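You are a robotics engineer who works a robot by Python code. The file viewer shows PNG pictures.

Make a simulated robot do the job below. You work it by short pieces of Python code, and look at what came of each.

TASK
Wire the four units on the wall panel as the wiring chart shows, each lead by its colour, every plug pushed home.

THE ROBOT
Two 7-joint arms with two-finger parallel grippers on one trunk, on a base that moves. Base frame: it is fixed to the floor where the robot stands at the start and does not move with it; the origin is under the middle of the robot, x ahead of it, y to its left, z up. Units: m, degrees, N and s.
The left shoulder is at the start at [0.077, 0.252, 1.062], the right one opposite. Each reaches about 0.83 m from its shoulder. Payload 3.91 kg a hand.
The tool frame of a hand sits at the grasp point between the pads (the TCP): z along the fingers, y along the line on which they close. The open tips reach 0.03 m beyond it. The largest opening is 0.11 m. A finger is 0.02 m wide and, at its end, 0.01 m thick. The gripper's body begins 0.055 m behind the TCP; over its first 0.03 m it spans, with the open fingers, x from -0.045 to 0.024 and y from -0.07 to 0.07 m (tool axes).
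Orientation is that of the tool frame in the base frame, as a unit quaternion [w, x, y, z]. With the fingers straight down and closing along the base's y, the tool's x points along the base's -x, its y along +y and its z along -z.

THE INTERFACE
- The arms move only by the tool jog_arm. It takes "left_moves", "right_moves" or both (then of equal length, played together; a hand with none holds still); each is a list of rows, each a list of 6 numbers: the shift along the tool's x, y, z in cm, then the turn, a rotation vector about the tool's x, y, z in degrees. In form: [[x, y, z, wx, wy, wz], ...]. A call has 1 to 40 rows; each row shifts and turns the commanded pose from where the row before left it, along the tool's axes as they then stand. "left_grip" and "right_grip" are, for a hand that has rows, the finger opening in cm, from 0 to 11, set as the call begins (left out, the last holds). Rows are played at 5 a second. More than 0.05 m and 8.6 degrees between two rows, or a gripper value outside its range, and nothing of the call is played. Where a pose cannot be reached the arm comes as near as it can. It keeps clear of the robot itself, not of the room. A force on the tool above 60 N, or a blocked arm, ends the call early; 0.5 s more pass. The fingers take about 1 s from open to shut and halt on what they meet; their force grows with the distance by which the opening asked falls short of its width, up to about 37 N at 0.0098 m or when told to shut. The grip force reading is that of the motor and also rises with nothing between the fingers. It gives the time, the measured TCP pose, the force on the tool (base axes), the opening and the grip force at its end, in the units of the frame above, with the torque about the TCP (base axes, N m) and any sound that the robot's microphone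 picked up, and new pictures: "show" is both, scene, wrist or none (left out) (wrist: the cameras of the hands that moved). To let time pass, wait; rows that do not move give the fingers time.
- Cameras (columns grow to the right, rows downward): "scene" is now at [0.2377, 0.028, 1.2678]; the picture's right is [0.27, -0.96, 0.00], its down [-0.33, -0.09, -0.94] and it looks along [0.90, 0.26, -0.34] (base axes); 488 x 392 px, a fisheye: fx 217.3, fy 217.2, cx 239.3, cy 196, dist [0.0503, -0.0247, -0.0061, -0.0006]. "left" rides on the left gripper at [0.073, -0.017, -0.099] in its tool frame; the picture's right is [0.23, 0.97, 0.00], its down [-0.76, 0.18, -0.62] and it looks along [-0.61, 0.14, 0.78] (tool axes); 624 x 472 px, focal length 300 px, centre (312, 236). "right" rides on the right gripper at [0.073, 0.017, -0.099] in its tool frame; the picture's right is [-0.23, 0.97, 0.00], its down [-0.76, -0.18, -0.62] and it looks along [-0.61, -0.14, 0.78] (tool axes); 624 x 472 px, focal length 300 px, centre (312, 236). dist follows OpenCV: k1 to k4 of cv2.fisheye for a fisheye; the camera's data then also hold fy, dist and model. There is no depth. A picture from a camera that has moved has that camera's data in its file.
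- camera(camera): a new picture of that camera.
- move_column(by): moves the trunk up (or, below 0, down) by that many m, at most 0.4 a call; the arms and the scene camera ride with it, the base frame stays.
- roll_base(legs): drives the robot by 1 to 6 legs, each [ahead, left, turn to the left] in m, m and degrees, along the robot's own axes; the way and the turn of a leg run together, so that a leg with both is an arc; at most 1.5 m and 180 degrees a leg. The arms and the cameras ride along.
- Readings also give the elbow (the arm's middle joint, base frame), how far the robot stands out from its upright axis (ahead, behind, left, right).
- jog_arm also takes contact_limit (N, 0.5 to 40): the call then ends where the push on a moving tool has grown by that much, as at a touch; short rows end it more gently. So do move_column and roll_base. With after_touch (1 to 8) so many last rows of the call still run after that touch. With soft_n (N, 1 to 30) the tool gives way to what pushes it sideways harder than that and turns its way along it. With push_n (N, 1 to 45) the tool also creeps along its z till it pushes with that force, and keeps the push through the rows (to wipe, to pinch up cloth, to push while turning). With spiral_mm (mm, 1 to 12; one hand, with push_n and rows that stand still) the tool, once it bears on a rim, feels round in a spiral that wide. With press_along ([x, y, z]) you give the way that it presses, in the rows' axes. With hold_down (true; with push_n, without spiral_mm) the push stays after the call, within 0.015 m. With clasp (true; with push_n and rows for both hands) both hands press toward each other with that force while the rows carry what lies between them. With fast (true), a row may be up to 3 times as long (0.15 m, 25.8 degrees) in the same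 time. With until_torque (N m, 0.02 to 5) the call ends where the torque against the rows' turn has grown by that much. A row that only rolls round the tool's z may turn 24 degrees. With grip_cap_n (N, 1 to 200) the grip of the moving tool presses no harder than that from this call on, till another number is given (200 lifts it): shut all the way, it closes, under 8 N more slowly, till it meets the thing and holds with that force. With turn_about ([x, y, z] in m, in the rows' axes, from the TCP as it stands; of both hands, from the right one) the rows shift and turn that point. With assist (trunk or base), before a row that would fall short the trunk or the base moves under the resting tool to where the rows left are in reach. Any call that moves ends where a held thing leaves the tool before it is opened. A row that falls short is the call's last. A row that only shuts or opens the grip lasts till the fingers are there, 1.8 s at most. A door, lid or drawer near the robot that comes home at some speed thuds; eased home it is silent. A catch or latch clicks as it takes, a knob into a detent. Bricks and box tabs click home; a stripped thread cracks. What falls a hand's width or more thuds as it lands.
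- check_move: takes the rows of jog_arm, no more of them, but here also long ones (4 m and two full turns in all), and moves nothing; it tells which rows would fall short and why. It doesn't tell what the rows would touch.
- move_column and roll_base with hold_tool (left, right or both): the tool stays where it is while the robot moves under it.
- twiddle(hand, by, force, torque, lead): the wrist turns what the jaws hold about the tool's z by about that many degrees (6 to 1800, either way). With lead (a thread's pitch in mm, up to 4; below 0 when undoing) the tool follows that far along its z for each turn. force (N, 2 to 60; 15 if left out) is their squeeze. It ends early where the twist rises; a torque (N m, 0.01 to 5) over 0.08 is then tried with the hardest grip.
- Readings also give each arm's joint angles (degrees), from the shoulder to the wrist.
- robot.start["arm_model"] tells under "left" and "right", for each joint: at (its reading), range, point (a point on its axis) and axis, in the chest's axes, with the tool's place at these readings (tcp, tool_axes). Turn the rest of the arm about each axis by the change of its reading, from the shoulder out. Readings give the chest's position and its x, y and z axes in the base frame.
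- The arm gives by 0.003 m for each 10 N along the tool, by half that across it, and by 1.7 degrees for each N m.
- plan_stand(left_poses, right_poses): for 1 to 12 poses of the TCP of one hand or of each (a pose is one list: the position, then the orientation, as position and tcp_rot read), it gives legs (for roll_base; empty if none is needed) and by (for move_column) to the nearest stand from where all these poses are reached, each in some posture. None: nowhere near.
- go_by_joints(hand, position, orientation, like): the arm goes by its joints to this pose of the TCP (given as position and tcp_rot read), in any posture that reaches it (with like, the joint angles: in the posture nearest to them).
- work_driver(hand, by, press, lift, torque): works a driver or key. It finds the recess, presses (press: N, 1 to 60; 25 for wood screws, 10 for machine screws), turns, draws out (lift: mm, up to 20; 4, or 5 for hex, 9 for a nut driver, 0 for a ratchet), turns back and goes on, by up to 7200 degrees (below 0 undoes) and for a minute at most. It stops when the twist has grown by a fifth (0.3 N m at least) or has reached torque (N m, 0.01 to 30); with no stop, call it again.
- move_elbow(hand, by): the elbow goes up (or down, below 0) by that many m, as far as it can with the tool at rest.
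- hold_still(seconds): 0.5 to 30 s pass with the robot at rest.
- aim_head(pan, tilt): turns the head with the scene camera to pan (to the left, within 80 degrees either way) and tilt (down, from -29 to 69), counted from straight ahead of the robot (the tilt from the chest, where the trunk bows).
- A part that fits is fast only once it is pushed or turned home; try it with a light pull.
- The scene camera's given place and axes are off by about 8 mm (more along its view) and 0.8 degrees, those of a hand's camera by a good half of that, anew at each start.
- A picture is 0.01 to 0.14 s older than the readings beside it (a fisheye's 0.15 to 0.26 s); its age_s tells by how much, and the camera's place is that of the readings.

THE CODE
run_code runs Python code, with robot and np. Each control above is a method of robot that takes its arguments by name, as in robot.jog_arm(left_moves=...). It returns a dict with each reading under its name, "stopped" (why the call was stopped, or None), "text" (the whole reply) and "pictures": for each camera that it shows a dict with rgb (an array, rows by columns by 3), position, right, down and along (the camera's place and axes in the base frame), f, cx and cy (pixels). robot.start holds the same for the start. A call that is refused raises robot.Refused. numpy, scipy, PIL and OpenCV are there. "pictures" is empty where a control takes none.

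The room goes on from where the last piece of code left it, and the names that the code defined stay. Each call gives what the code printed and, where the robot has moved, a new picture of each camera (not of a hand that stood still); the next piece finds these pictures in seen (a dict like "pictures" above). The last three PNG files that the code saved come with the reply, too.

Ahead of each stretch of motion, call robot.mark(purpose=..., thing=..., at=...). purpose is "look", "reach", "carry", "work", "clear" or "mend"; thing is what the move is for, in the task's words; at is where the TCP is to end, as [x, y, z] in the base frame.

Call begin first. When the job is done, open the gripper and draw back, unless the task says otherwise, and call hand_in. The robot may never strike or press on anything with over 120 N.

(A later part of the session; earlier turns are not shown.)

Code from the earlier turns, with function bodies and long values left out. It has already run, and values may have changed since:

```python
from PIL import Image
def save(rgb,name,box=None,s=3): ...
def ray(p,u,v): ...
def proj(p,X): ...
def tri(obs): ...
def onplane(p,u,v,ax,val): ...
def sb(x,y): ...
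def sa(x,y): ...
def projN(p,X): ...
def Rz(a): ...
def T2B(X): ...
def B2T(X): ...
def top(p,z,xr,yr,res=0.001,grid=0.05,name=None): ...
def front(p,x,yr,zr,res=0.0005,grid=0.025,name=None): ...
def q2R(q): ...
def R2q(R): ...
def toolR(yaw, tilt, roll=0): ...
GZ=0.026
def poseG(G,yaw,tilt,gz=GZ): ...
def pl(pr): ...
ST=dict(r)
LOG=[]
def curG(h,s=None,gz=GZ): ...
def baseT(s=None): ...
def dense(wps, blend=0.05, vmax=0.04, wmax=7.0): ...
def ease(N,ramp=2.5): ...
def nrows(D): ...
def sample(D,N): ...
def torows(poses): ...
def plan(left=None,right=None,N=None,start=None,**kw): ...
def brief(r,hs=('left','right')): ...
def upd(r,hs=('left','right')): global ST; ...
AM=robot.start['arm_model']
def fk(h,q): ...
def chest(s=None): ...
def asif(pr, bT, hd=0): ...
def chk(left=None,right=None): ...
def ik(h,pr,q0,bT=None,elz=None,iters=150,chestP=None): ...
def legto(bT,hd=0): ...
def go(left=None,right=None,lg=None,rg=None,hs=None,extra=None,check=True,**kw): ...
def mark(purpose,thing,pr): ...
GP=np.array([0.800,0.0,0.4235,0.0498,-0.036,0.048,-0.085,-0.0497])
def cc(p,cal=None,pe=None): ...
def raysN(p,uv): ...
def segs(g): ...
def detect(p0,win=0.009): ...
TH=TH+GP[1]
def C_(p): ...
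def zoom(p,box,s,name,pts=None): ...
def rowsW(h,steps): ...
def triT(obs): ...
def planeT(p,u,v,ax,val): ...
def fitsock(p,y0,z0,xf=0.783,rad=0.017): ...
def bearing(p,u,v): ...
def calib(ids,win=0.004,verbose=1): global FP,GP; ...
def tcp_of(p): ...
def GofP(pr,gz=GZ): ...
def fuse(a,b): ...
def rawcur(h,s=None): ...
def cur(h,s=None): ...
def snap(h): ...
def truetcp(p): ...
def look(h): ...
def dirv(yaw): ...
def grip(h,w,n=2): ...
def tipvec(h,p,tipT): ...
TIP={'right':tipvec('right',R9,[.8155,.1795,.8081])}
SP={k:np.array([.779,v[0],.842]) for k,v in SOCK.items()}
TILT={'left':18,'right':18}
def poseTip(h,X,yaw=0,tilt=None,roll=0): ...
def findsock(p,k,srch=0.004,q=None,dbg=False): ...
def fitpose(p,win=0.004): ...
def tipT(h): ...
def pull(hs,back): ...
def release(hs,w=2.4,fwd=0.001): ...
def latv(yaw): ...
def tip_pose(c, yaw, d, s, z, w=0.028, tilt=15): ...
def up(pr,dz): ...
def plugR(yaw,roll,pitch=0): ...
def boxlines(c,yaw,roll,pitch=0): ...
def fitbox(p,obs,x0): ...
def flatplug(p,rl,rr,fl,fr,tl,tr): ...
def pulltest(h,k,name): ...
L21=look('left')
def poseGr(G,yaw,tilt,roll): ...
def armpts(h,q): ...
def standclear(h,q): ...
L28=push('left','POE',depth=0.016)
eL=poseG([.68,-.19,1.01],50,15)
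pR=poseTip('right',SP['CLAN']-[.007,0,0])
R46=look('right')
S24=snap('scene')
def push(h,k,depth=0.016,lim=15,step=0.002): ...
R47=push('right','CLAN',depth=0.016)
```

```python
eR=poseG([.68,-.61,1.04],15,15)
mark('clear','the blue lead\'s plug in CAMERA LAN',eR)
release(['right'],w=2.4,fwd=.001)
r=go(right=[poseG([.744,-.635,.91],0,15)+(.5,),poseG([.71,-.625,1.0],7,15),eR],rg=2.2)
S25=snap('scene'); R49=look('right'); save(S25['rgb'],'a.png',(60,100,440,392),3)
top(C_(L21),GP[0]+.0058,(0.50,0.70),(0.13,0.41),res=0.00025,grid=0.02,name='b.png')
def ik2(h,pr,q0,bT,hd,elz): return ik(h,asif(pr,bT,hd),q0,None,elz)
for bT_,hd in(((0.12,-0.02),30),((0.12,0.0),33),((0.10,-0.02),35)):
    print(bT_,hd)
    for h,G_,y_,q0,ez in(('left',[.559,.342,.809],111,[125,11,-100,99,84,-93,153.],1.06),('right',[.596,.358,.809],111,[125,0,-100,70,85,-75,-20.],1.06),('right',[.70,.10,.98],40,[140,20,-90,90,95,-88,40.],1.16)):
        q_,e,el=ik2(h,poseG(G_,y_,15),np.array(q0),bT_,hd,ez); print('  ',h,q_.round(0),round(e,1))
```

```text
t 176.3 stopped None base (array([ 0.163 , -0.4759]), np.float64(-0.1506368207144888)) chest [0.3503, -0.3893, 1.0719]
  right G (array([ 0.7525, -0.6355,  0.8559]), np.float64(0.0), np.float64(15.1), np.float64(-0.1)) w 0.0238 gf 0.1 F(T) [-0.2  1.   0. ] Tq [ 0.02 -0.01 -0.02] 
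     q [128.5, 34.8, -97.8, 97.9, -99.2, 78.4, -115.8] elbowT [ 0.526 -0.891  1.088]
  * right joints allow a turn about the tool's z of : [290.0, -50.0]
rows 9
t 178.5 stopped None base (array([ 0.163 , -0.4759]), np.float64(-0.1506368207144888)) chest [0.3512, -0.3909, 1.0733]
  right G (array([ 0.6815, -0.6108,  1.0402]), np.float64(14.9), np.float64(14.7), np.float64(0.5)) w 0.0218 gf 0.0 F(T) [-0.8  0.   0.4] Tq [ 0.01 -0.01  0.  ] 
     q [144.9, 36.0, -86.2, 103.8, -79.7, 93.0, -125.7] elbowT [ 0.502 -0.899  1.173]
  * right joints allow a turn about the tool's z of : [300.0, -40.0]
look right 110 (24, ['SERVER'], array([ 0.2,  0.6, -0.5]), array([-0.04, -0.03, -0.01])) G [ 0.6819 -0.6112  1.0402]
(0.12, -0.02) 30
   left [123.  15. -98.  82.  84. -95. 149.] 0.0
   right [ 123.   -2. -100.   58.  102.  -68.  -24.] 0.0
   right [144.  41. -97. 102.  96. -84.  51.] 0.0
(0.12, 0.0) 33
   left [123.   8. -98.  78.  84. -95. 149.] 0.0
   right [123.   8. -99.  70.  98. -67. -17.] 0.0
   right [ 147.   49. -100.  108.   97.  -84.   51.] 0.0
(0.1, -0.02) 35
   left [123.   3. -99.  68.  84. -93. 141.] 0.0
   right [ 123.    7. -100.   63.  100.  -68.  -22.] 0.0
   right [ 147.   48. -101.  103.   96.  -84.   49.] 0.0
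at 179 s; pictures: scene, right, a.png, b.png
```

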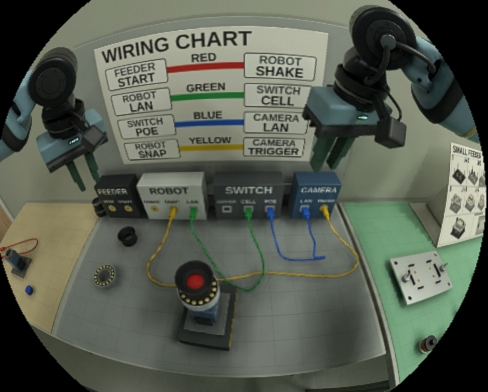

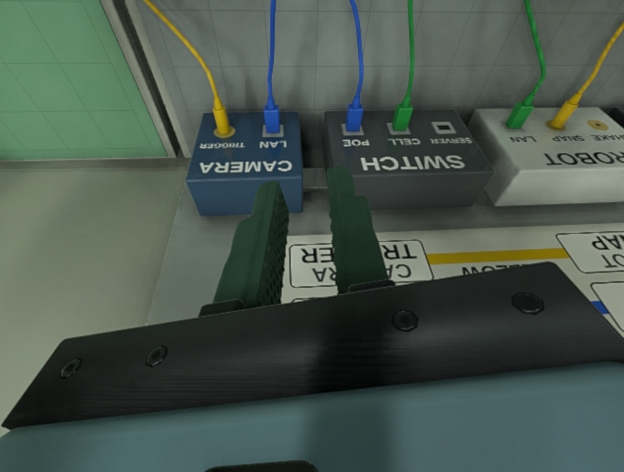

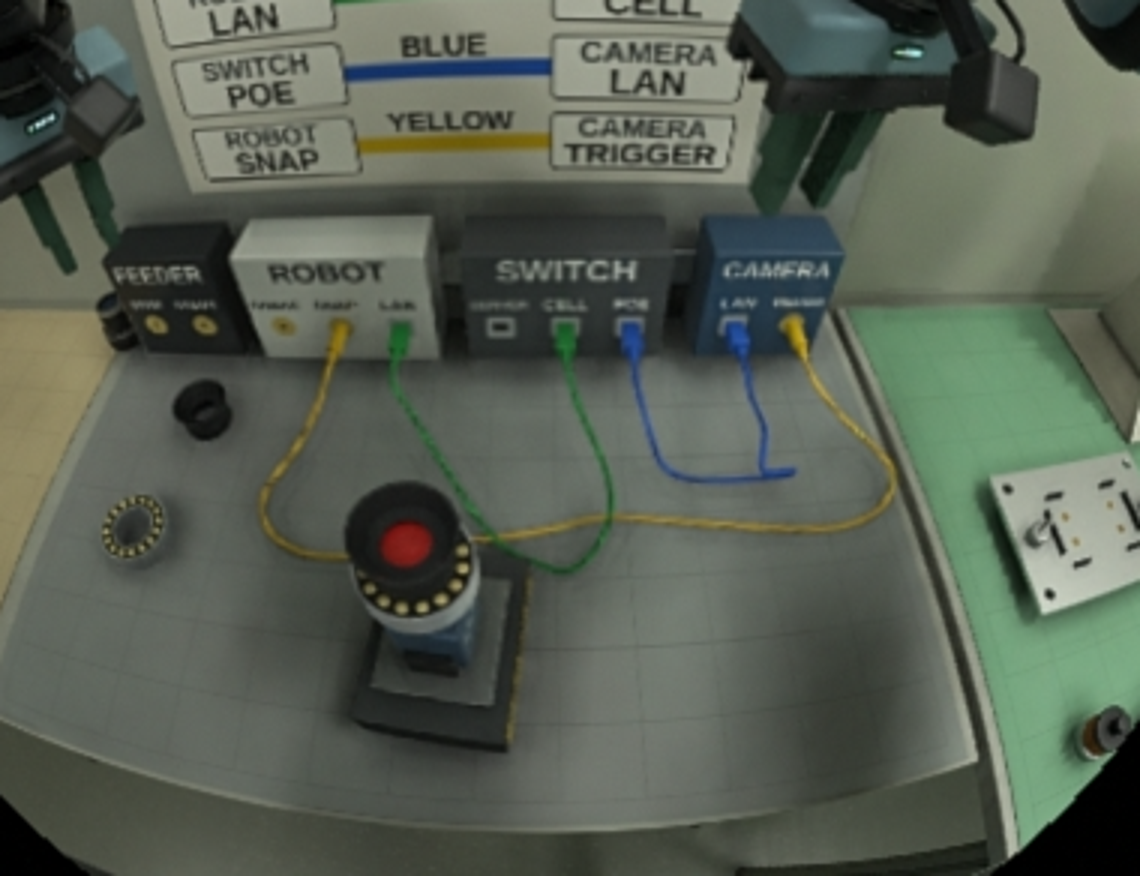

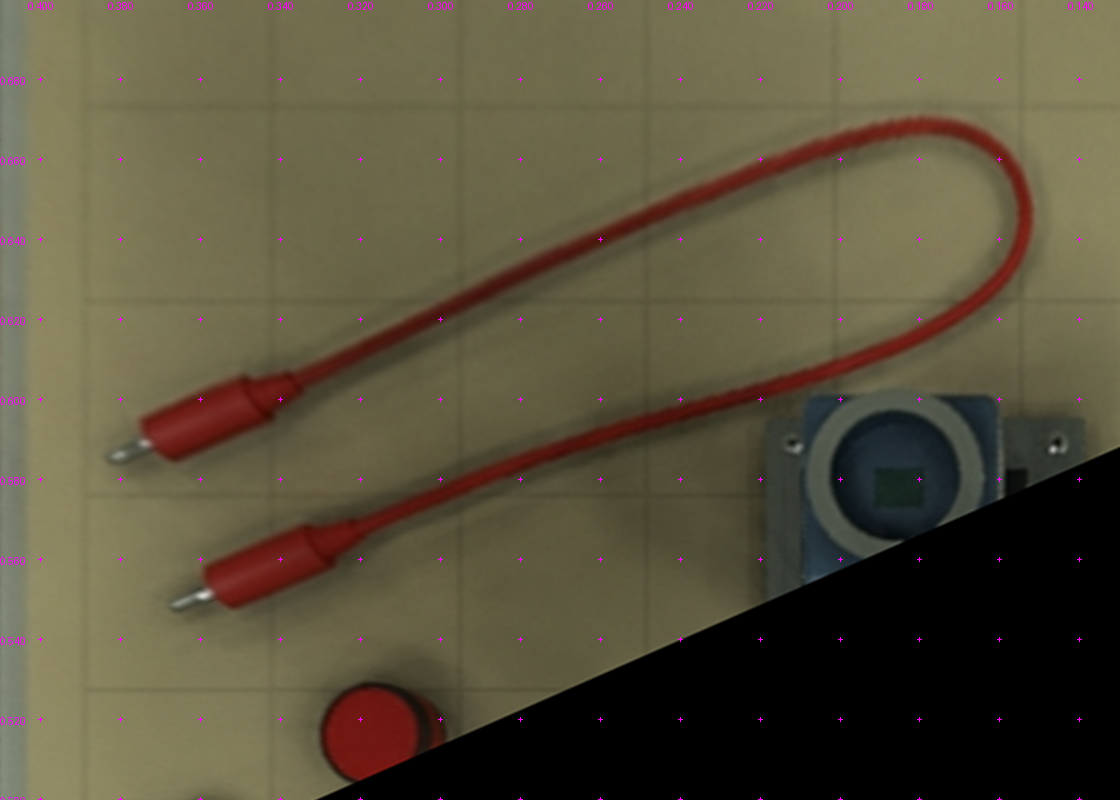

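```python
p=snap('scene'); Image.fromarray(np.asarray(p['rgb']).astype(np.uint8)).resize((976,784),Image.BICUBIC).save('s.png')
print(GZ,TILT,TIP)
print(legto((0.12,0.0),33))
for h in('left','right'): print(h,armpts(h,ST[h+'_joint angles']),GofP(cur(h)))
print(AM['right']['range'],AM['left']['range'])
```

```text
0.026 {'left': 15, 'right': 15} {'right': array([-0.0261,  0.    ,  0.0345]), 'left': array([-0.0268,  0.    ,  0.0338])}
[0.09463327279563119, 0.4751899253797495, 33.15063682071449]
left (array([ 0.2422, -0.2232,  1.0626]), array([0.4616, 0.0072, 1.1646]), array([ 0.6434, -0.2359,  1.2213])) [ 0.6799 -0.1911  1.0121]
right (array([ 0.2406, -0.7272,  1.0626]), array([ 0.5039, -0.8994,  1.175 ]), array([ 0.6294, -0.6272,  1.2489])) [ 0.6819 -0.6112  1.0402]
[[-66.0, 170.0], [-23.0, 147.0], [-147.0, 147.0], [2.0, 144.0], [-164.0, 164.0], [-115.0, 115.0], [-172.0, 172.0]] [[-66.0, 170.0], [-23.0, 147.0], [-147.0, 147.0], [2.0, 144.0], [-164.0, 164.0], [-115.0, 115.0], [-172.0, 172.0]]
at 179 s; pictures: s.png
```

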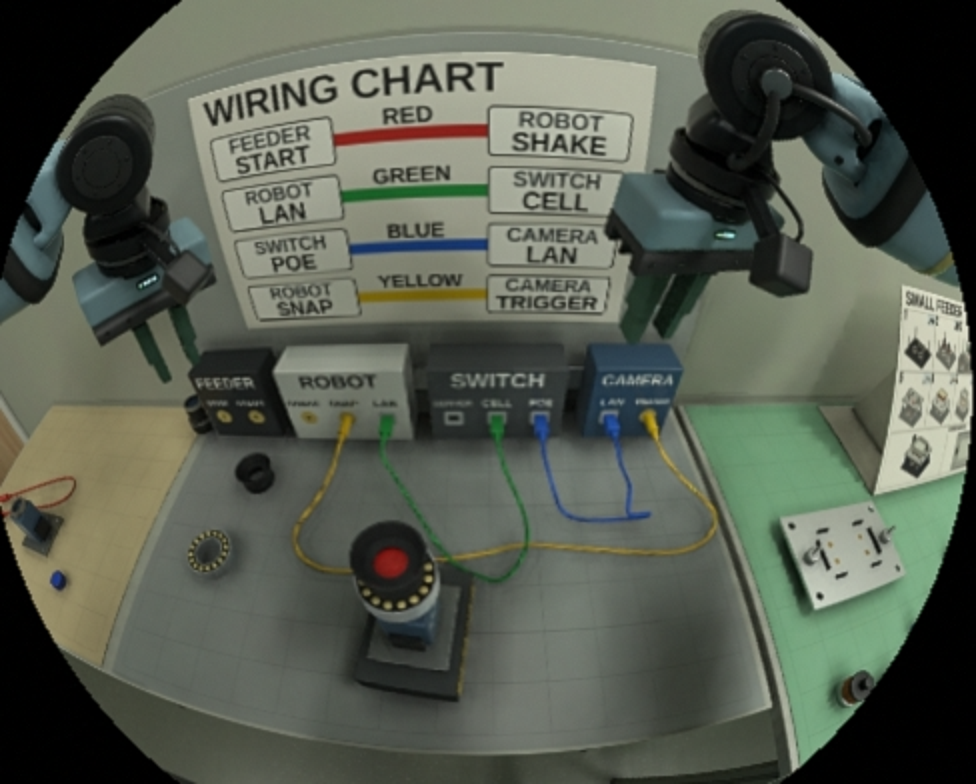

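```python
ids=[(q['id'],B2T(q['position']).round(2),B2T(q['along']).round(2)) for q in LOG if q.get('cam')=='scene']
for i in ids: print(i)
Image.fromarray(np.asarray(robot.start['pictures']['scene']['rgb']).astype(np.uint8)).resize((976,784),Image.BICUBIC).save('s0.png')
print(robot.start['stands out'])
```

```text
(5, array([0.34, 0.03, 1.23]), array([ 0.74, -0.  , -0.67]))
(6, array([ 0.24, -0.04,  1.27]), array([ 0.94, -0.01, -0.34]))
(7, array([ 0.24, -0.04,  1.26]), array([ 0.93, -0.01, -0.37]))
(12, array([0.34, 0.03, 1.24]), array([ 0.74, -0.  , -0.67]))
(14, array([0.34, 0.03, 1.23]), array([ 0.74, -0.  , -0.67]))
(23, array([0.39, 0.1 , 1.23]), array([ 0.74,  0.  , -0.67]))
(26, array([0.39, 0.1 , 1.23]), array([ 0.74,  0.  , -0.67]))
(28, array([ 0.38, -0.44,  1.23]), array([ 0.74, -0.  , -0.67]))
(33, array([ 0.38, -0.44,  1.23]), array([ 0.74, -0.  , -0.67]))
(44, array([ 0.38, -0.44,  1.23]), array([ 0.74, -0.  , -0.67]))
(50, array([0.39, 0.  , 1.23]), array([ 0.74,  0.01, -0.67]))
(53, array([0.39, 0.  , 1.23]), array([ 0.74,  0.01, -0.67]))
(61, array([0.39, 0.  , 1.23]), array([ 0.74,  0.01, -0.67]))
(66, array([ 0.39, -0.43,  1.23]), array([ 0.74,  0.01, -0.67]))
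(72, array([ 0.39, -0.43,  1.23]), array([ 0.74,  0.01, -0.67]))
(75, array([ 0.32, -0.  ,  1.23]), array([ 0.74,  0.01, -0.67]))
(79, array([ 0.32, -0.  ,  1.23]), array([ 0.74,  0.01, -0.67]))
(81, array([ 0.32, -0.  ,  1.23]), array([ 0.74,  0.01, -0.67]))
(83, array([ 0.32, -0.  ,  1.23]), array([ 0.74,  0.01, -0.67]))
(85, array([ 0.32, -0.  ,  1.23]), array([ 0.74,  0.01, -0.67]))
(89, array([ 0.32, -0.  ,  1.23]), array([ 0.74,  0.01, -0.67]))
(94, array([ 0.32, -0.  ,  1.23]), array([ 0.74,  0.01, -0.67]))
(98, array([ 0.32, -0.  ,  1.23]), array([ 0.74,  0.01, -0.67]))
(102, array([ 0.39, -0.47,  1.23]), array([ 0.74, -0.  , -0.67]))
(106, array([ 0.39, -0.47,  1.23]), array([ 0.74, -0.  , -0.67]))
(109, array([ 0.39, -0.47,  1.23]), array([ 0.74, -0.  , -0.67]))
(111, array([ 0.39, -0.47,  1.23]), array([ 0.74, -0.  , -0.67]))
[0.43, 0.311, 0.611, 0.36]
at 179 s; pictures: s0.png
```

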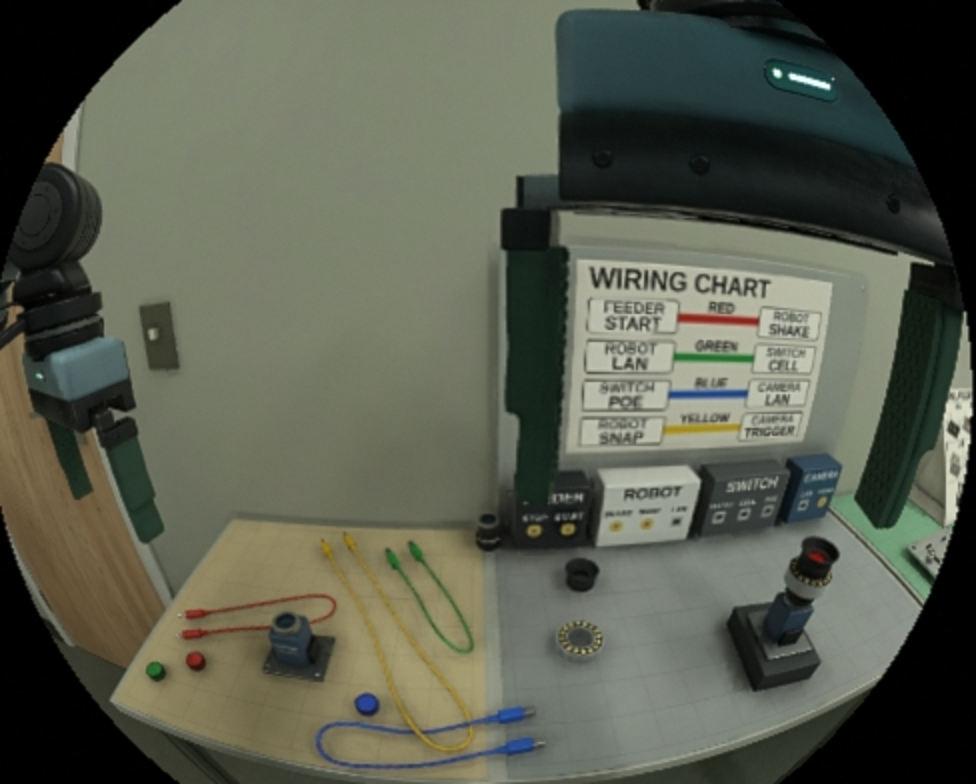

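```python
def after(pr,bT,hd):
    x,y,h0=ST['robot x, y, heading']; b=T2B([bT[0],bT[1],0]); M=Rz(TH+np.radians(hd)-np.radians(h0))
    return (M@(pr[0]-[x,y,0])+b, M@pr[1])
bT=(0.12,0.0); hd=33
pa=after(rawcur('right'),bT,hd); print(GofP(pa),GofP(after(rawcur('left'),bT,hd)))
mark('reach','red lead',pa)
r=robot.roll_base(legs=[legto(bT,hd)]); upd(r)
print(r['text'][:400])
x,y,h0=ST['robot x, y, heading']; print(B2T([x,y,0]),h0-np.degrees(TH))
p=look('scene'); zoom(p,(0,0,488,392),2,'s.png')
```

```text
[0.6279 0.1705 1.0402] [0.3971 0.5211 1.0121]
t 183.2 stopped None base (array([0.126 , 0.0033]), np.float64(32.549363179285514)) chest [0.1564, 0.0809, 1.0734]
  left G (array([0.4028, 0.5186, 1.0127]), np.float64(82.8), np.float64(15.3), np.float64(0.1)) w 0.0216 gf 0.0 F(T) [0.8 0.1 0.5] Tq [0.03 0.   0.01] 
     q [147.8, 48.9, -95.3, 106.5, 95.5, -103.3, 105.6] elbowT [0.111 0.568 1.165]
  right G (array([0.6318, 0.1681, 1.0391]), np.float64(47.6), np.float64(14.7), np.float64(0.5)) w 0.0218 gf 0.1 F(T) [ 0.5 -0.7  1.3] Tq [0.05 0.02 0.02] 
     q [144.8, 36.0, -86.2, 103.8, -79.7, 93.0, -125.6] elbowT [ 0.638 -0.171  1.174]
t: 183.2
left_position: [0.2385, 0.6055, 1.0378]
left_tcp_rot: [-0.085, 0.756, -0.641, -0.102]
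left_ft_force: [0.7, 0.3, 0.5]
left_wrist_torque: [0.03, 0.01, 0.01]
left_gripper_width: 0.0216
left_grip_force: 0.0
left_joint angles: [147.8, 48.9, -95.3, 106.5, 95.5, -103.3, 105.6]
left_elbow: [-0.056, 0.5762, 1.1646]
right_position: [0.5545, 0.336, 1.0642]
right_tcp_rot: [0.106, -0.527, 0.84, 0.072]
[0.126  0.0033 0.    ] 32.549363179285514
at 183 s; pictures: scene, right, left, s.png
```

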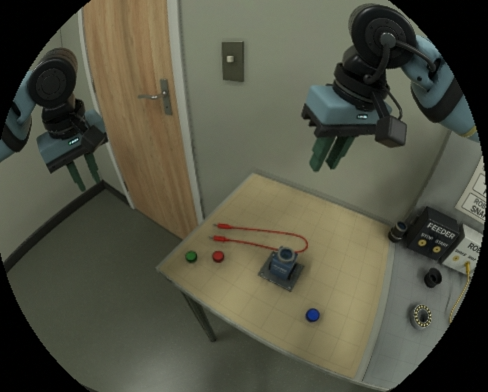

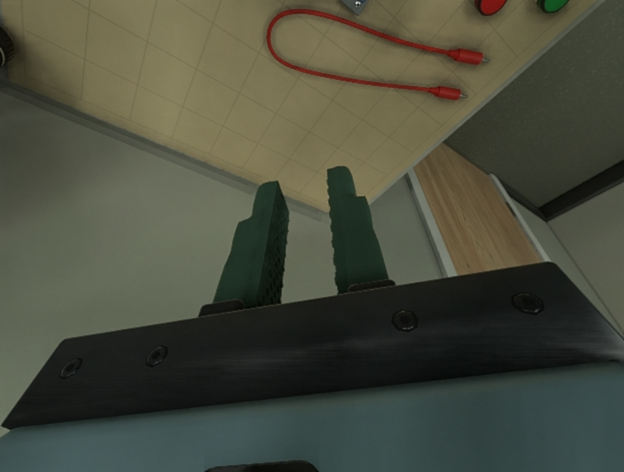

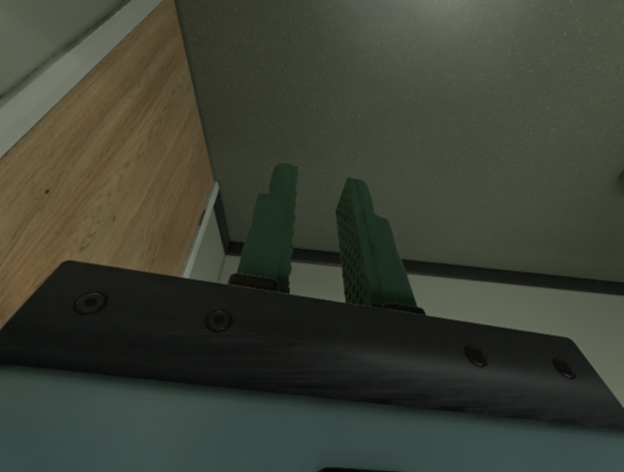

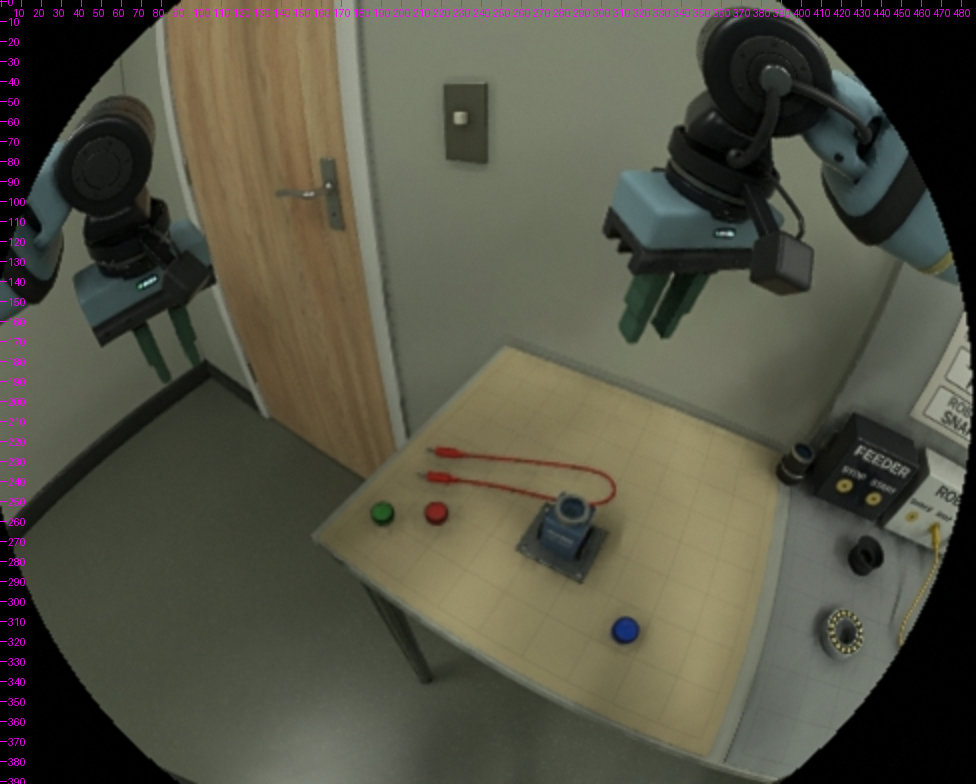

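```python
ps=p; pr_=look('right')
z=GP[0]+.0058
a=top(C_(ps),z,(0.48,0.72),(0.10,0.42),0.0006,0.05); b=top(C_(pr_),z,(0.48,0.72),(0.10,0.42),0.0006,0.05)
im=Image.new('RGB',(a.width*2,a.height)); im.paste(a,(0,0)); im.paste(b,(a.width,0)); im.save('t.png')
q0=np.array(ST['right_joint angles']); c,C=chest()
for G,yaw in (((0.61,0.30,1.0),100),((0.60,0.345,0.93),112),((0.595,0.358,0.875),112),((0.595,0.358,0.809),112)):
    P=poseG(np.array(G),yaw,15)
    q,e,el=ik('right',P,np.array([130,20,-99,80,98,-67,-17.]))
    print(G,q.round(0),round(e,2),B2T(el).round(2))
    if G[2]>0.9:
        for s in np.linspace(0,1,9):
            pp,R,pts,_=fk('right',q0+(q-q0)*s); X=B2T(c+C@pp); W=B2T(c+C@pts[5]); print('   ',round(s,2),X.round(3),W.round(3))
print(armpts('left',ST['left_joint angles']))
```

```text
look right 113 (58, [], array([-0.4,  0.2, -0.6]), array([-0.01, -0.04, -0.01])) G [0.632  0.167  1.0399]
(0.61, 0.3, 1.0) [142.  17. -94.  80. 109. -81.  -5.] 0.0 [ 0.62 -0.06  1.17]
    0.0 [0.628 0.161 1.064] [0.596 0.125 1.248]
    0.12 [0.543 0.223 1.084] [0.601 0.14  1.245]
    0.25 [0.492 0.278 1.149] [0.605 0.156 1.24 ]
    0.38 [0.501 0.327 1.222] [0.609 0.172 1.236]
    0.5 [0.562 0.368 1.258] [0.612 0.187 1.231]
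    0.62 [0.636 0.39  1.234] [0.615 0.202 1.226]
    0.75 [0.679 0.386 1.161] [0.617 0.216 1.22 ]
    0.88 [0.668 0.351 1.076] [0.619 0.231 1.215]
    1.0 [0.611 0.293 1.025] [0.62  0.245 1.209]
(0.6, 0.345, 0.93) [134.  10. -95.  71. 106. -77. -19.] 0.0 [ 0.61 -0.02  1.13]
    0.0 [0.628 0.161 1.064] [0.596 0.125 1.248]
    0.12 [0.544 0.228 1.076] [0.604 0.148 1.238]
    0.25 [0.495 0.289 1.133] [0.61  0.17  1.226]
    0.38 [0.506 0.347 1.196] [0.616 0.193 1.214]
    0.5 [0.566 0.395 1.221] [0.62  0.214 1.2  ]
    0.62 [0.639 0.424 1.187] [0.622 0.235 1.185]
    0.75 [0.68  0.424 1.103] [0.623 0.255 1.17 ]
    0.88 [0.665 0.392 1.011] [0.623 0.275 1.155]
    1.0 [0.603 0.339 0.955] [0.621 0.293 1.139]
(0.595, 0.358, 0.875) [129.   7. -97.  70. 103. -72. -18.] 0.0 [ 0.61 -0.    1.1 ]
(0.595, 0.358, 0.809) [ 123.    7. -100.   69.   99.  -67.  -19.] 0.0 [0.61 0.   1.06]
(array([0.0512, 0.254 , 1.0629]), array([0.1107, 0.5666, 1.1647]), array([0.3954, 0.461 , 1.2209]))
at 183 s; pictures: t.png
```

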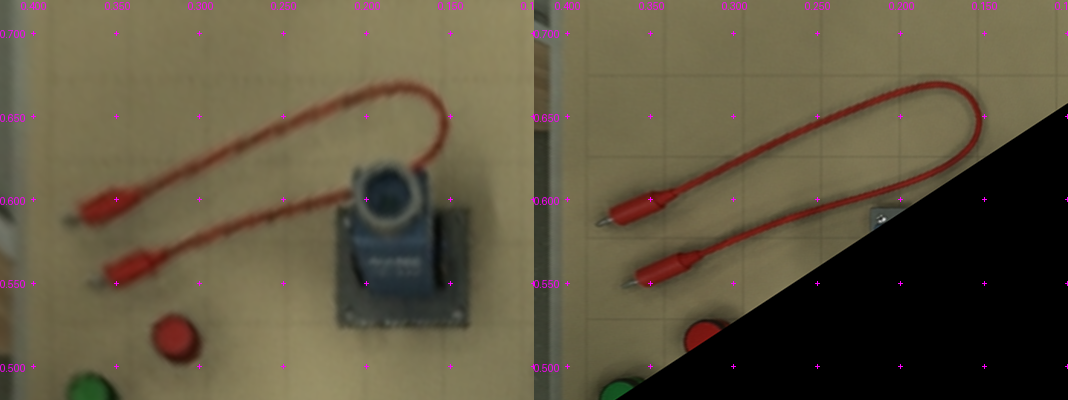

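```python
G1=np.array([0.5956,0.3575,0.8088])
P=poseG(G1+[0.004,-0.010,0.115],112,15)
q,e,el=ik('right',P,np.array([134,10,-95,71,106,-77,-19.])); print(q.round(1),e)
mark('reach','red lead, plug for ROBOT SHAKE',P)
try:
    r=robot.go_by_joints(hand='right',position=[float(x) for x in P[0]],orientation=R2q(P[1]),like=[float(x) for x in q]); upd(r,['right'])
    p=look('right'); top(C_(p),GP[0]+.0058,(0.52,0.66),(0.27,0.41),0.0002,0.01,'t.png')
except robot.Refused as ex:
    print('refused',ex)
```

```text
[133.2   9.1 -95.   70.7 106.1 -76.3 -18.7] 2.397509567794659e-06
t 188.6 stopped None base (array([0.126 , 0.0035]), np.float64(32.549363179285514)) chest [0.1555, 0.0834, 1.0717]
  right G (array([0.6005, 0.3482, 0.9246]), np.float64(111.8), np.float64(14.9), np.float64(-0.1)) w 0.0218 gf 0.1 F(T) [ 0.7  0.1 -0.2] Tq [-0.   -0.04  0.  ] 
     q [131.5, 9.5, -91.7, 71.3, 102.9, -78.5, -17.6] elbowT [ 0.615 -0.013  1.112]
look right 114 (21, [], array([ 0.8, -0.3, -0.3]), array([-0.02, -0.01, -0.02])) G [0.5994 0.3481 0.9238]
at 189 s; pictures: scene, right, t.png
```

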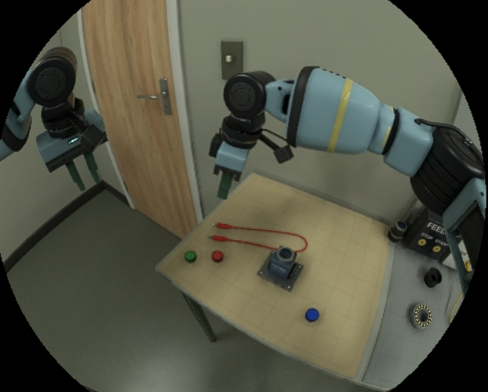

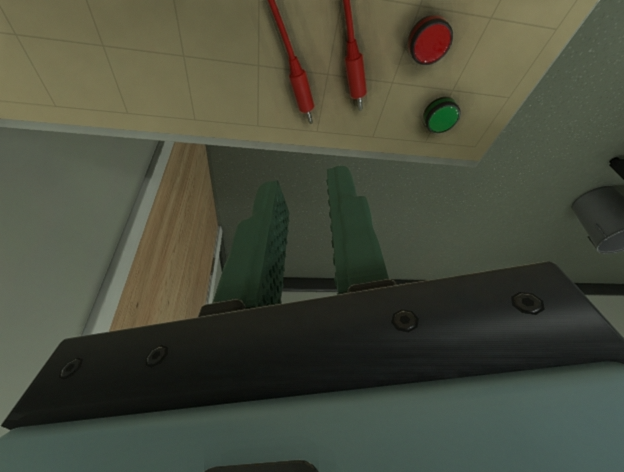

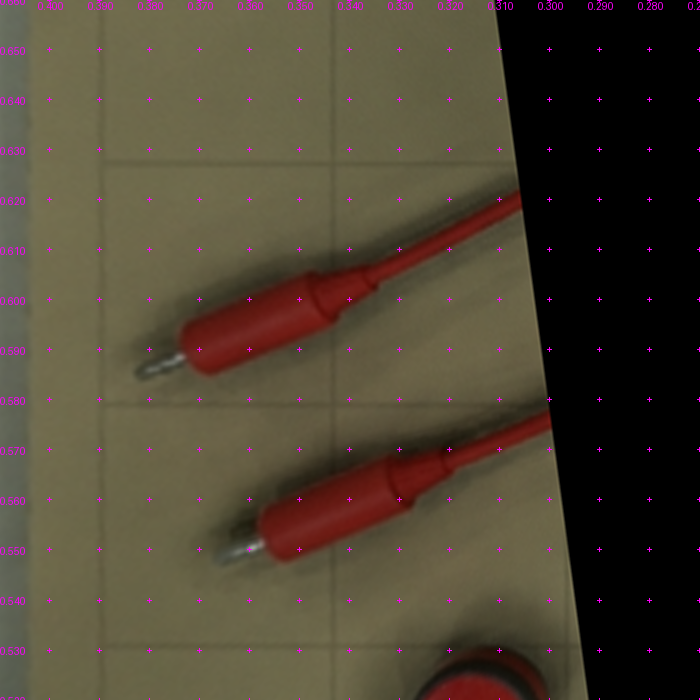

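```python
G1=np.array([0.5953,0.3578,0.8092]); TILT['right']=15
P=poseG(G1,112.5,15)
mark('reach','red lead, plug for ROBOT SHAKE',P)
r=go(right=[up(P,0.03),P+(0.5,)])
p=look('right'); top(C_(p),GP[0]+.0058,(0.55,0.65),(0.30,0.40),0.00015,0.01,'t.png')
```

```text
rows 7
t 190.4 stopped None base (array([0.126 , 0.0035]), np.float64(32.549363179285514)) chest [0.1561, 0.0815, 1.0733]
  right G (array([0.5953, 0.3586, 0.8095]), np.float64(113.0), np.float64(15.2), np.float64(0.0)) w 0.0218 gf 0.1 F(T) [-0.1  0.3 -0.1] Tq [-0.01  0.01  0.  ] 
     q [120.6, 7.8, -95.9, 69.9, 95.5, -69.2, -19.3] elbowT [0.615 0.    1.048]
  * right joints allow a turn about the tool's z of : [190.0, -150.0]
look right 115 (12, [], array([ 0.5, -0.6, -0.3]), array([-0.01,  0.  , -0.03])) G [0.5949 0.3581 0.8088]
at 190 s; pictures: scene, right, t.png
```

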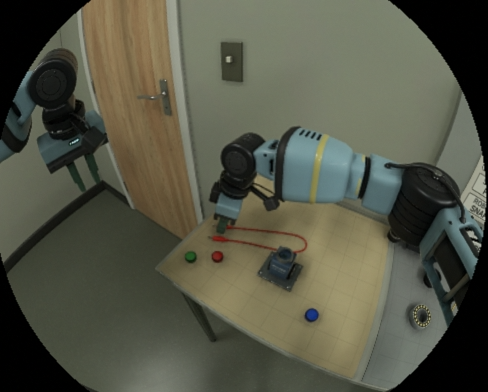

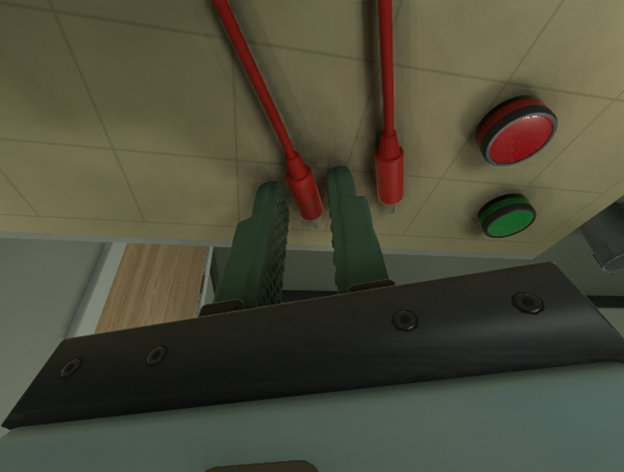

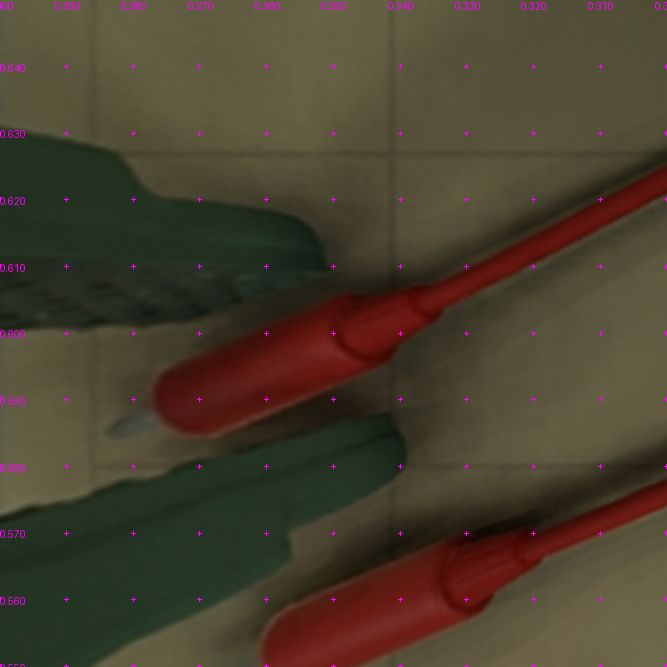

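```python
r=grip('right',0.0)
p=look('right'); pg=p
d=dirv(112.5)
tip1=np.array([0.5953,0.3578,GP[0]+.0058])+0.0266*d
print(d,tip1,tipvec('right',p,tip1))
top(C_(p),GP[0]+.0058,(0.55,0.65),(0.30,0.40),0.00015,0.01,'t.png')
zoom(p,(260,130,370,250),7,'z.png',[[tip1]])
```

```text
t 191.6 stopped None base (array([0.126 , 0.0035]), np.float64(32.549363179285514)) chest [0.1561, 0.0815, 1.0733]
  right G (array([0.5953, 0.3586, 0.8095]), np.float64(113.0), np.float64(15.2), np.float64(0.0)) w 0.0108 gf 36.9 F(T) [1.3 0.4 0.7] Tq [ 0.01 -0.    0.01] 
     q [120.6, 7.8, -95.9, 69.9, 95.5, -69.2, -19.3] elbowT [0.615 0.    1.048]
  * left_mean force : [-0.18, 0.03, 0.23]
  * right_mean force : [-0.06, -0.01, 0.18]
  * right joints allow a turn about the tool's z of : [190.0, -150.0]
look right 116 (13, [], array([ 0.6, -0.5, -0.3]), array([-0.01,  0.  , -0.04])) G [0.5949 0.3581 0.8088]
[-0.3827  0.9239  0.    ] [0.5851 0.3824 0.8086] [-0.0252  0.      0.0331]
at 192 s; pictures: scene, right, t.png, z.png
```

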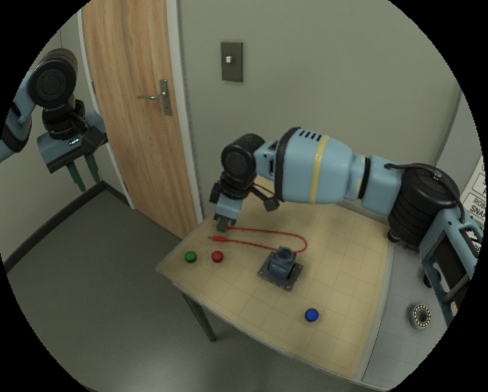

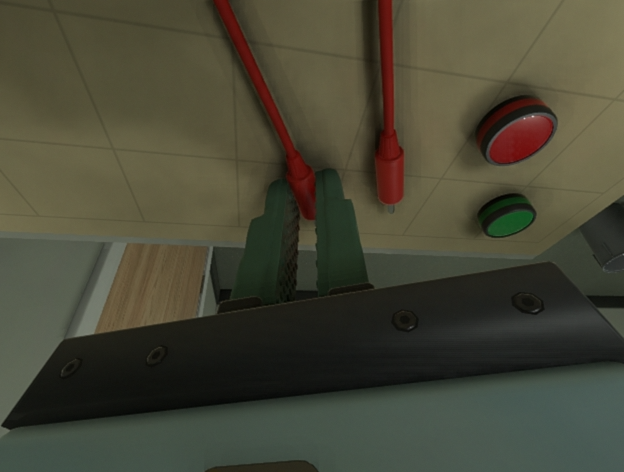

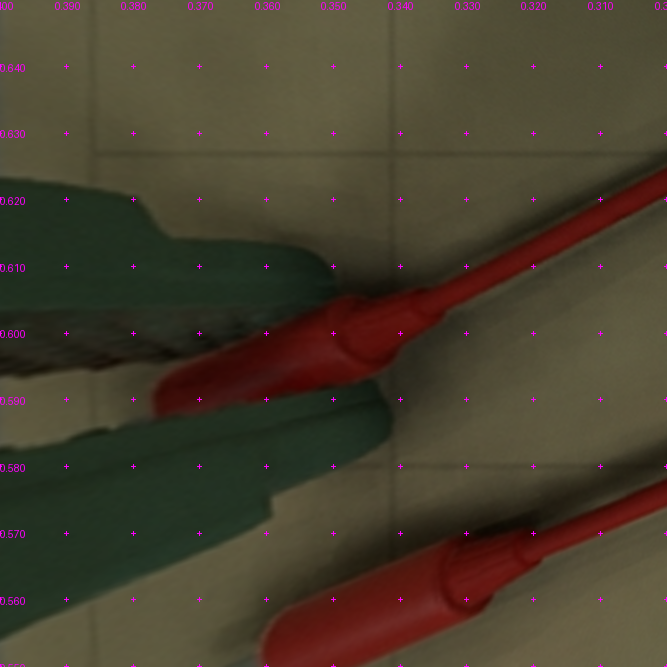

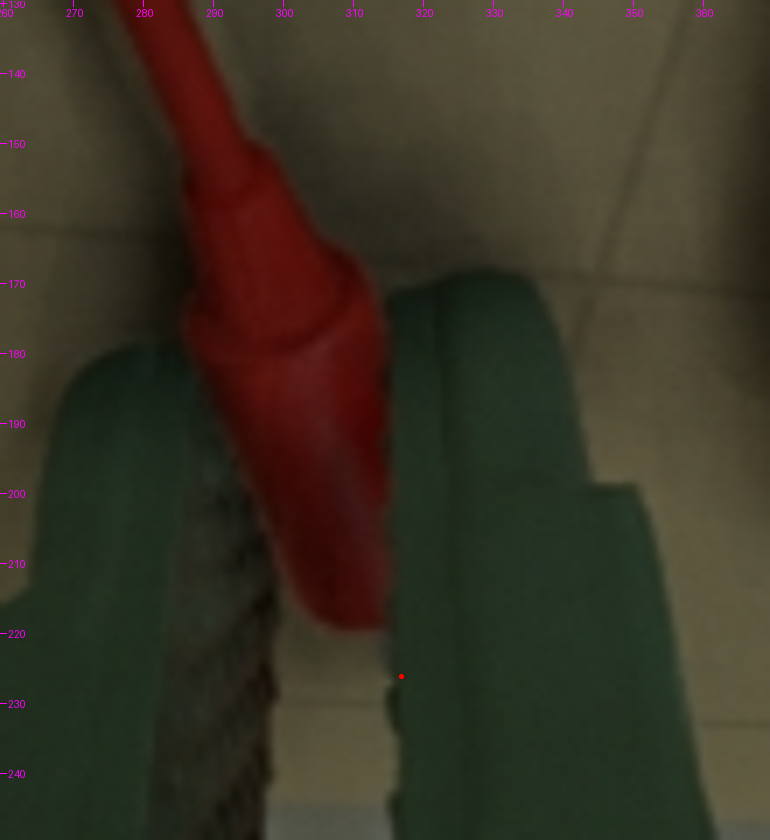

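```python
TIP['right']=tipvec('right',pg,tip1); TILT['right']=15.2
G2=np.array([0.5582,0.3424,0.8092])
Ra=poseG(np.array([0.715,0.165,0.93]),50,15)
Rm=poseG(np.array([0.61,0.335,0.875]),108,15)
Lh=poseG(G2+[0,0,0.07],113.6,15)
Lm=poseG(np.array([0.48,0.43,0.97]),97,15)
for h,P,q0 in(('right',Ra,ST['right_joint angles']),('left',Lh,[123,8,-98,78,84,-95,149]),('left',poseG(G2,113.6,15),[123,8,-98,78,84,-95,149])):
    q,e,el=ik(h,P,np.array(q0,float)); print(h,q.round(0),round(e,2),[x.round(2) for x in armpts(h,q)])
a=plan([Lm,Lh,poseG(G2,113.6,15)],[up(cur('right'),0.03),Rm,Ra]); 
o=robot.check_move(**a); print(len(a['left_moves']),o['text'])
```

```text
right [136.  40. -96.  98.  91. -80.  41.] 0.0 [array([ 0.32, -0.17,  1.06]), array([ 0.65, -0.19,  1.13]), array([0.68, 0.12, 1.14])]
left [ 128.    9.  -94.   79.   89. -101.  150.] 0.0 [array([0.05, 0.25, 1.06]), array([0.32, 0.45, 1.1 ]), array([0.58, 0.29, 1.09])]
left [122.   9. -98.  79.  84. -95. 151.] 0.0 [array([0.05, 0.25, 1.06]), array([0.32, 0.45, 1.06]), array([0.58, 0.29, 1.02])]
13 every row is in reach
at 192 s; pictures: scene
```

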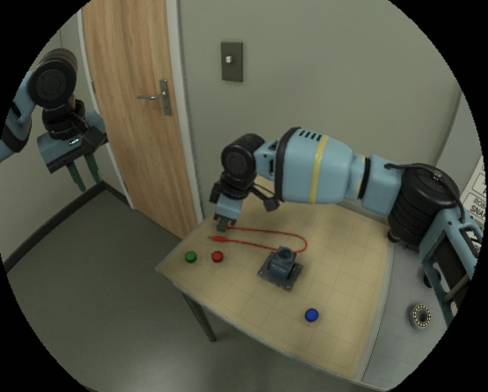

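```python
mark('reach','red lead, plug for FEEDER START',Lh)
r=go(left=[Lm,Lh],right=[up(cur('right'),0.03),Rm,Ra],lg=2.2,N=13)
p=look('left'); top(C_(p),GP[0]+.0058,(0.50,0.62),(0.28,0.40),0.00018,0.01,'t.png')
```

```text
rows 13
t 194.7 stopped None base (array([0.126 , 0.0035]), np.float64(32.549363179285514)) chest [0.1556, 0.083, 1.0724]
  left G (array([0.5572, 0.3408, 0.8798]), np.float64(113.6), np.float64(15.1), np.float64(0.0)) w 0.0216 gf 0.1 F(T) [ 1.   0.4 -0.1] Tq [ 0.01  0.02 -0.01] 
     q [133.0, 8.3, -100.8, 79.4, 94.9, -96.2, 150.3] elbowT [0.316 0.449 1.12 ]
  right G (array([0.7148, 0.1634, 0.9317]), np.float64(49.7), np.float64(15.0), np.float64(-0.2)) w 0.0108 gf 37.0 F(T) [-0.2 -0.2 -0.4] Tq [-0.01  0.04  0.01] 
     q [138.4, 39.9, -98.8, 98.2, 92.6, -78.6, 41.3] elbowT [ 0.649 -0.184  1.134]
  * left joints allow a turn about the tool's z of : [320.0, -20.0]
  * right joints allow a turn about the tool's z of : [130.0, -210.0]
look left 117 (15, [], array([ 0.2, -0. , -0.3]), array([-0.  ,  0.01,  0.01])) G [0.5575 0.341  0.8797]
at 195 s; pictures: scene, right, left, t.png
```

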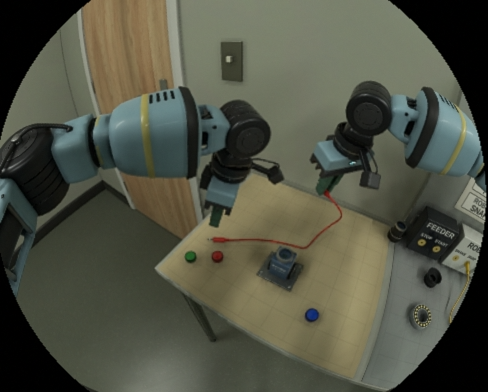

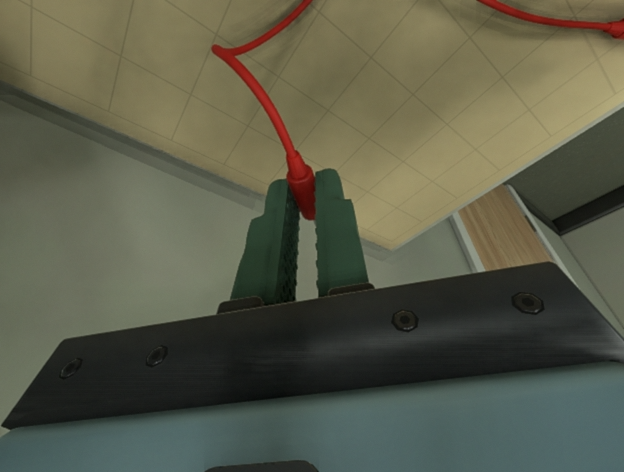

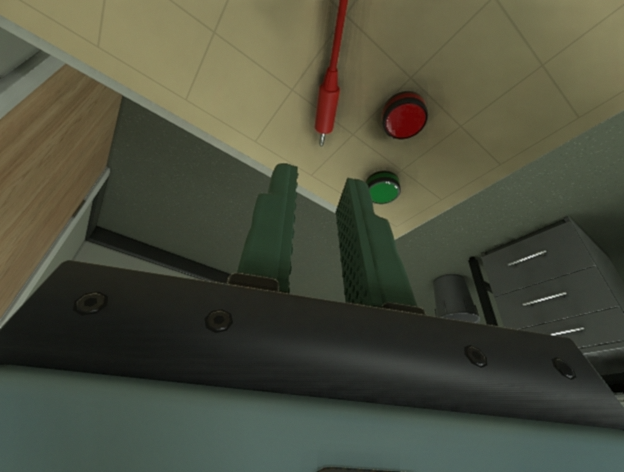

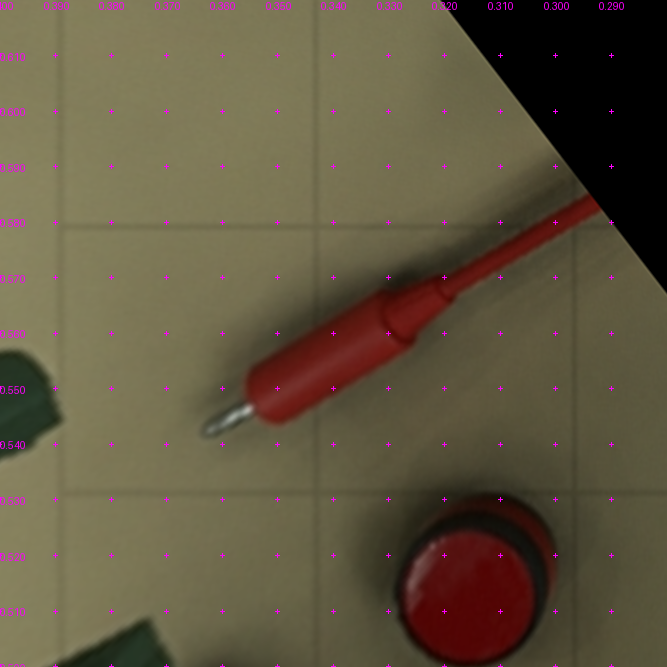

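```python
G2=np.array([0.5562,0.3398,0.8090])
P=poseG(G2,120.8,15)
mark('reach','red lead, plug for FEEDER START',P)
r=go(left=[up(P,0.025),P+(0.5,)])
p=look('left'); top(C_(p),GP[0]+.0058,(0.51,0.61),(0.29,0.39),0.00015,0.01,'t.png')
```

```text
rows 5
t 196.2 stopped None base (array([0.126 , 0.0035]), np.float64(32.549363179285514)) chest [0.1563, 0.0834, 1.0708]
  left G (array([0.5565, 0.3405, 0.8086]), np.float64(120.9), np.float64(15.2), np.float64(-0.0)) w 0.0216 gf 0.2 F(T) [ 0.3 -0.4  1. ] Tq [ 0.01 -0.01  0.02] 
     q [127.2, 7.0, -104.9, 77.4, 92.3, -91.2, 157.5] elbowT [0.325 0.447 1.084]
  * left joints allow a turn about the tool's z of : [330.0, -10.0]
look left 118 (13, [], array([-0.2,  0.2, -0.4]), array([ 0.  , -0.02,  0.04])) G [0.5565 0.3408 0.8091]
at 196 s; pictures: scene, left, t.png
```

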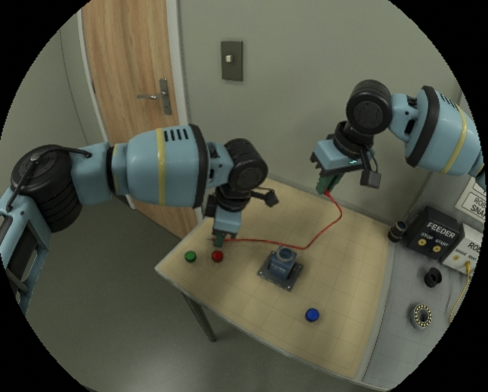

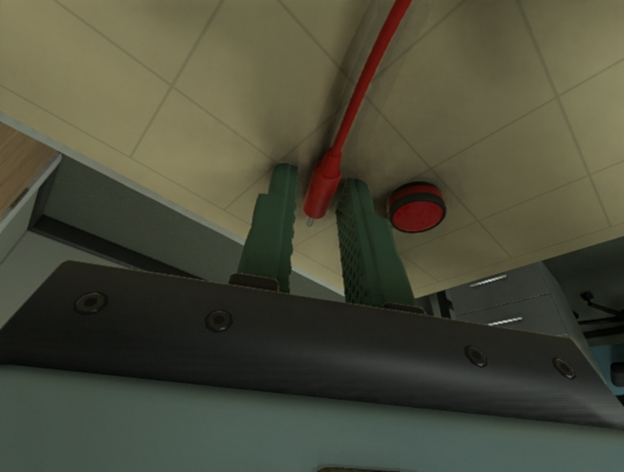

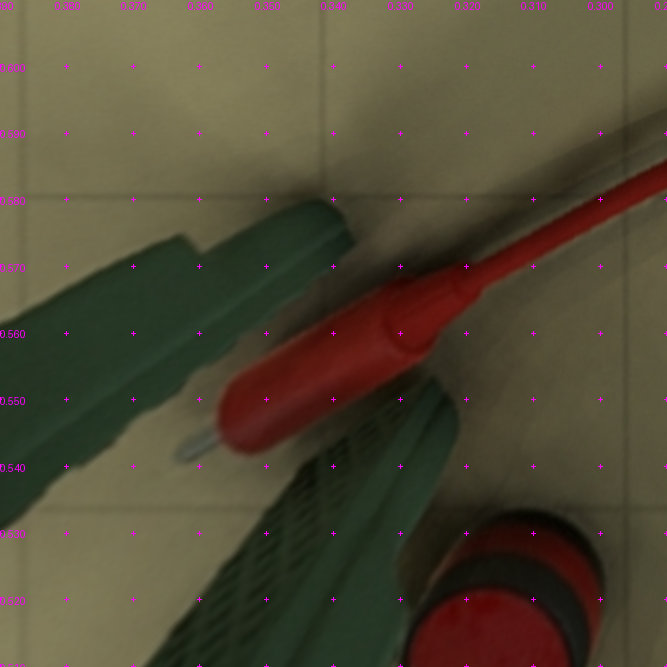

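```python
r=grip('left',0.0)
p=look('left'); pg2=p
tip2=np.array([0.5562,0.3398,GP[0]+.0058])+0.0266*dirv(120.8)
TIP['left']=tipvec('left',p,tip2); TILT['left']=15.2; print(TIP)
zoom(p,(265,130,375,250),7,'z.png',[[tip2]])
# insertion stand options
ql=np.array(ST['left_joint angles']); qr=np.array(ST['right_joint angles'])
for bT in ((0.155,-0.16),(0.155,-0.20),(0.155,-0.24),(0.155,-0.28)):
    out=[]
    for h,P,q0 in(('left',poseTip('left',SP['START']+[.014,0,0]),[140,30,-95,100,90,-90,70]),('right',poseTip('right',SP['SHAKE']+[.014,0,0]),[140,30,-95,100,90,-90,90]),('right',poseG(np.array([0.72,-0.40,0.95]),0,15),[140,30,-95,100,90,-90,90])):
        q,e,el=ik2(h,P,np.array(q0,float),bT,0,None); out.append((h,q.round(0),round(e,2)))
    print(bT); [print('  ',o) for o in out]
```

```text
t 196.9 stopped None base (array([0.126 , 0.0035]), np.float64(32.549363179285514)) chest [0.1563, 0.0834, 1.0708]
  left G (array([0.5565, 0.3405, 0.8084]), np.float64(120.9), np.float64(15.2), np.float64(-0.0)) w 0.0105 gf 37.1 F(T) [ 0.  -0.5 -1.6] Tq [ 0.01 -0.03  0.  ] 
     q [127.2, 7.0, -104.9, 77.4, 92.2, -91.2, 157.5] elbowT [0.325 0.447 1.084]
  * left_mean force : [0.08, 0.2, -0.4]
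  * right_mean force : [-0.14, -0.08, -0.13]
  * left joints allow a turn about the tool's z of : [330.0, -10.0]
look left 119 (13, [], array([-0.2,  0.1, -0.4]), array([ 0.01, -0.02,  0.04])) G [0.5565 0.3407 0.8088]
{'right': array([-0.0252,  0.    ,  0.0331]), 'left': array([-0.025,  0.   ,  0.033])}
(0.155, -0.16)
   ('left', array([128.,   5., -98.,  74.,  83., -79.,  70.]), np.float64(0.0))
   ('right', array([ 129.,   25., -100.,   90.,   82.,  -77.,   67.]), np.float64(0.0))
   ('right', array([139.,  48., -95., 103.,  90., -86.,  56.]), np.float64(0.0))
(0.155, -0.2)
   ('left', array([128.,  11., -98.,  80.,  83., -78.,  70.]), np.float64(0.0))
   ('right', array([129.,  18., -99.,  86.,  83., -77.,  69.]), np.float64(0.0))
   ('right', array([138.,  42., -94., 102.,  90., -86.,  60.]), np.float64(0.0))
(0.155, -0.24)
   ('left', array([129.,  18., -99.,  85.,  82., -78.,  69.]), np.float64(0.0))
   ('right', array([129.,  12., -99.,  81.,  83., -78.,  70.]), np.float64(0.0))
   ('right', array([138.,  36., -94., 101.,  90., -86.,  64.]), np.float64(0.0))
(0.155, -0.28)
   ('left', array([129.,  24., -99.,  89.,  82., -77.,  67.]), np.float64(0.0))
   ('right', array([128.,   6., -99.,  75.,  84., -78.,  71.]), np.float64(0.0))
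   ('right', array([138.,  30., -94.,  98.,  90., -86.,  68.]), np.float64(0.0))
at 197 s; pictures: scene, left, z.png
```

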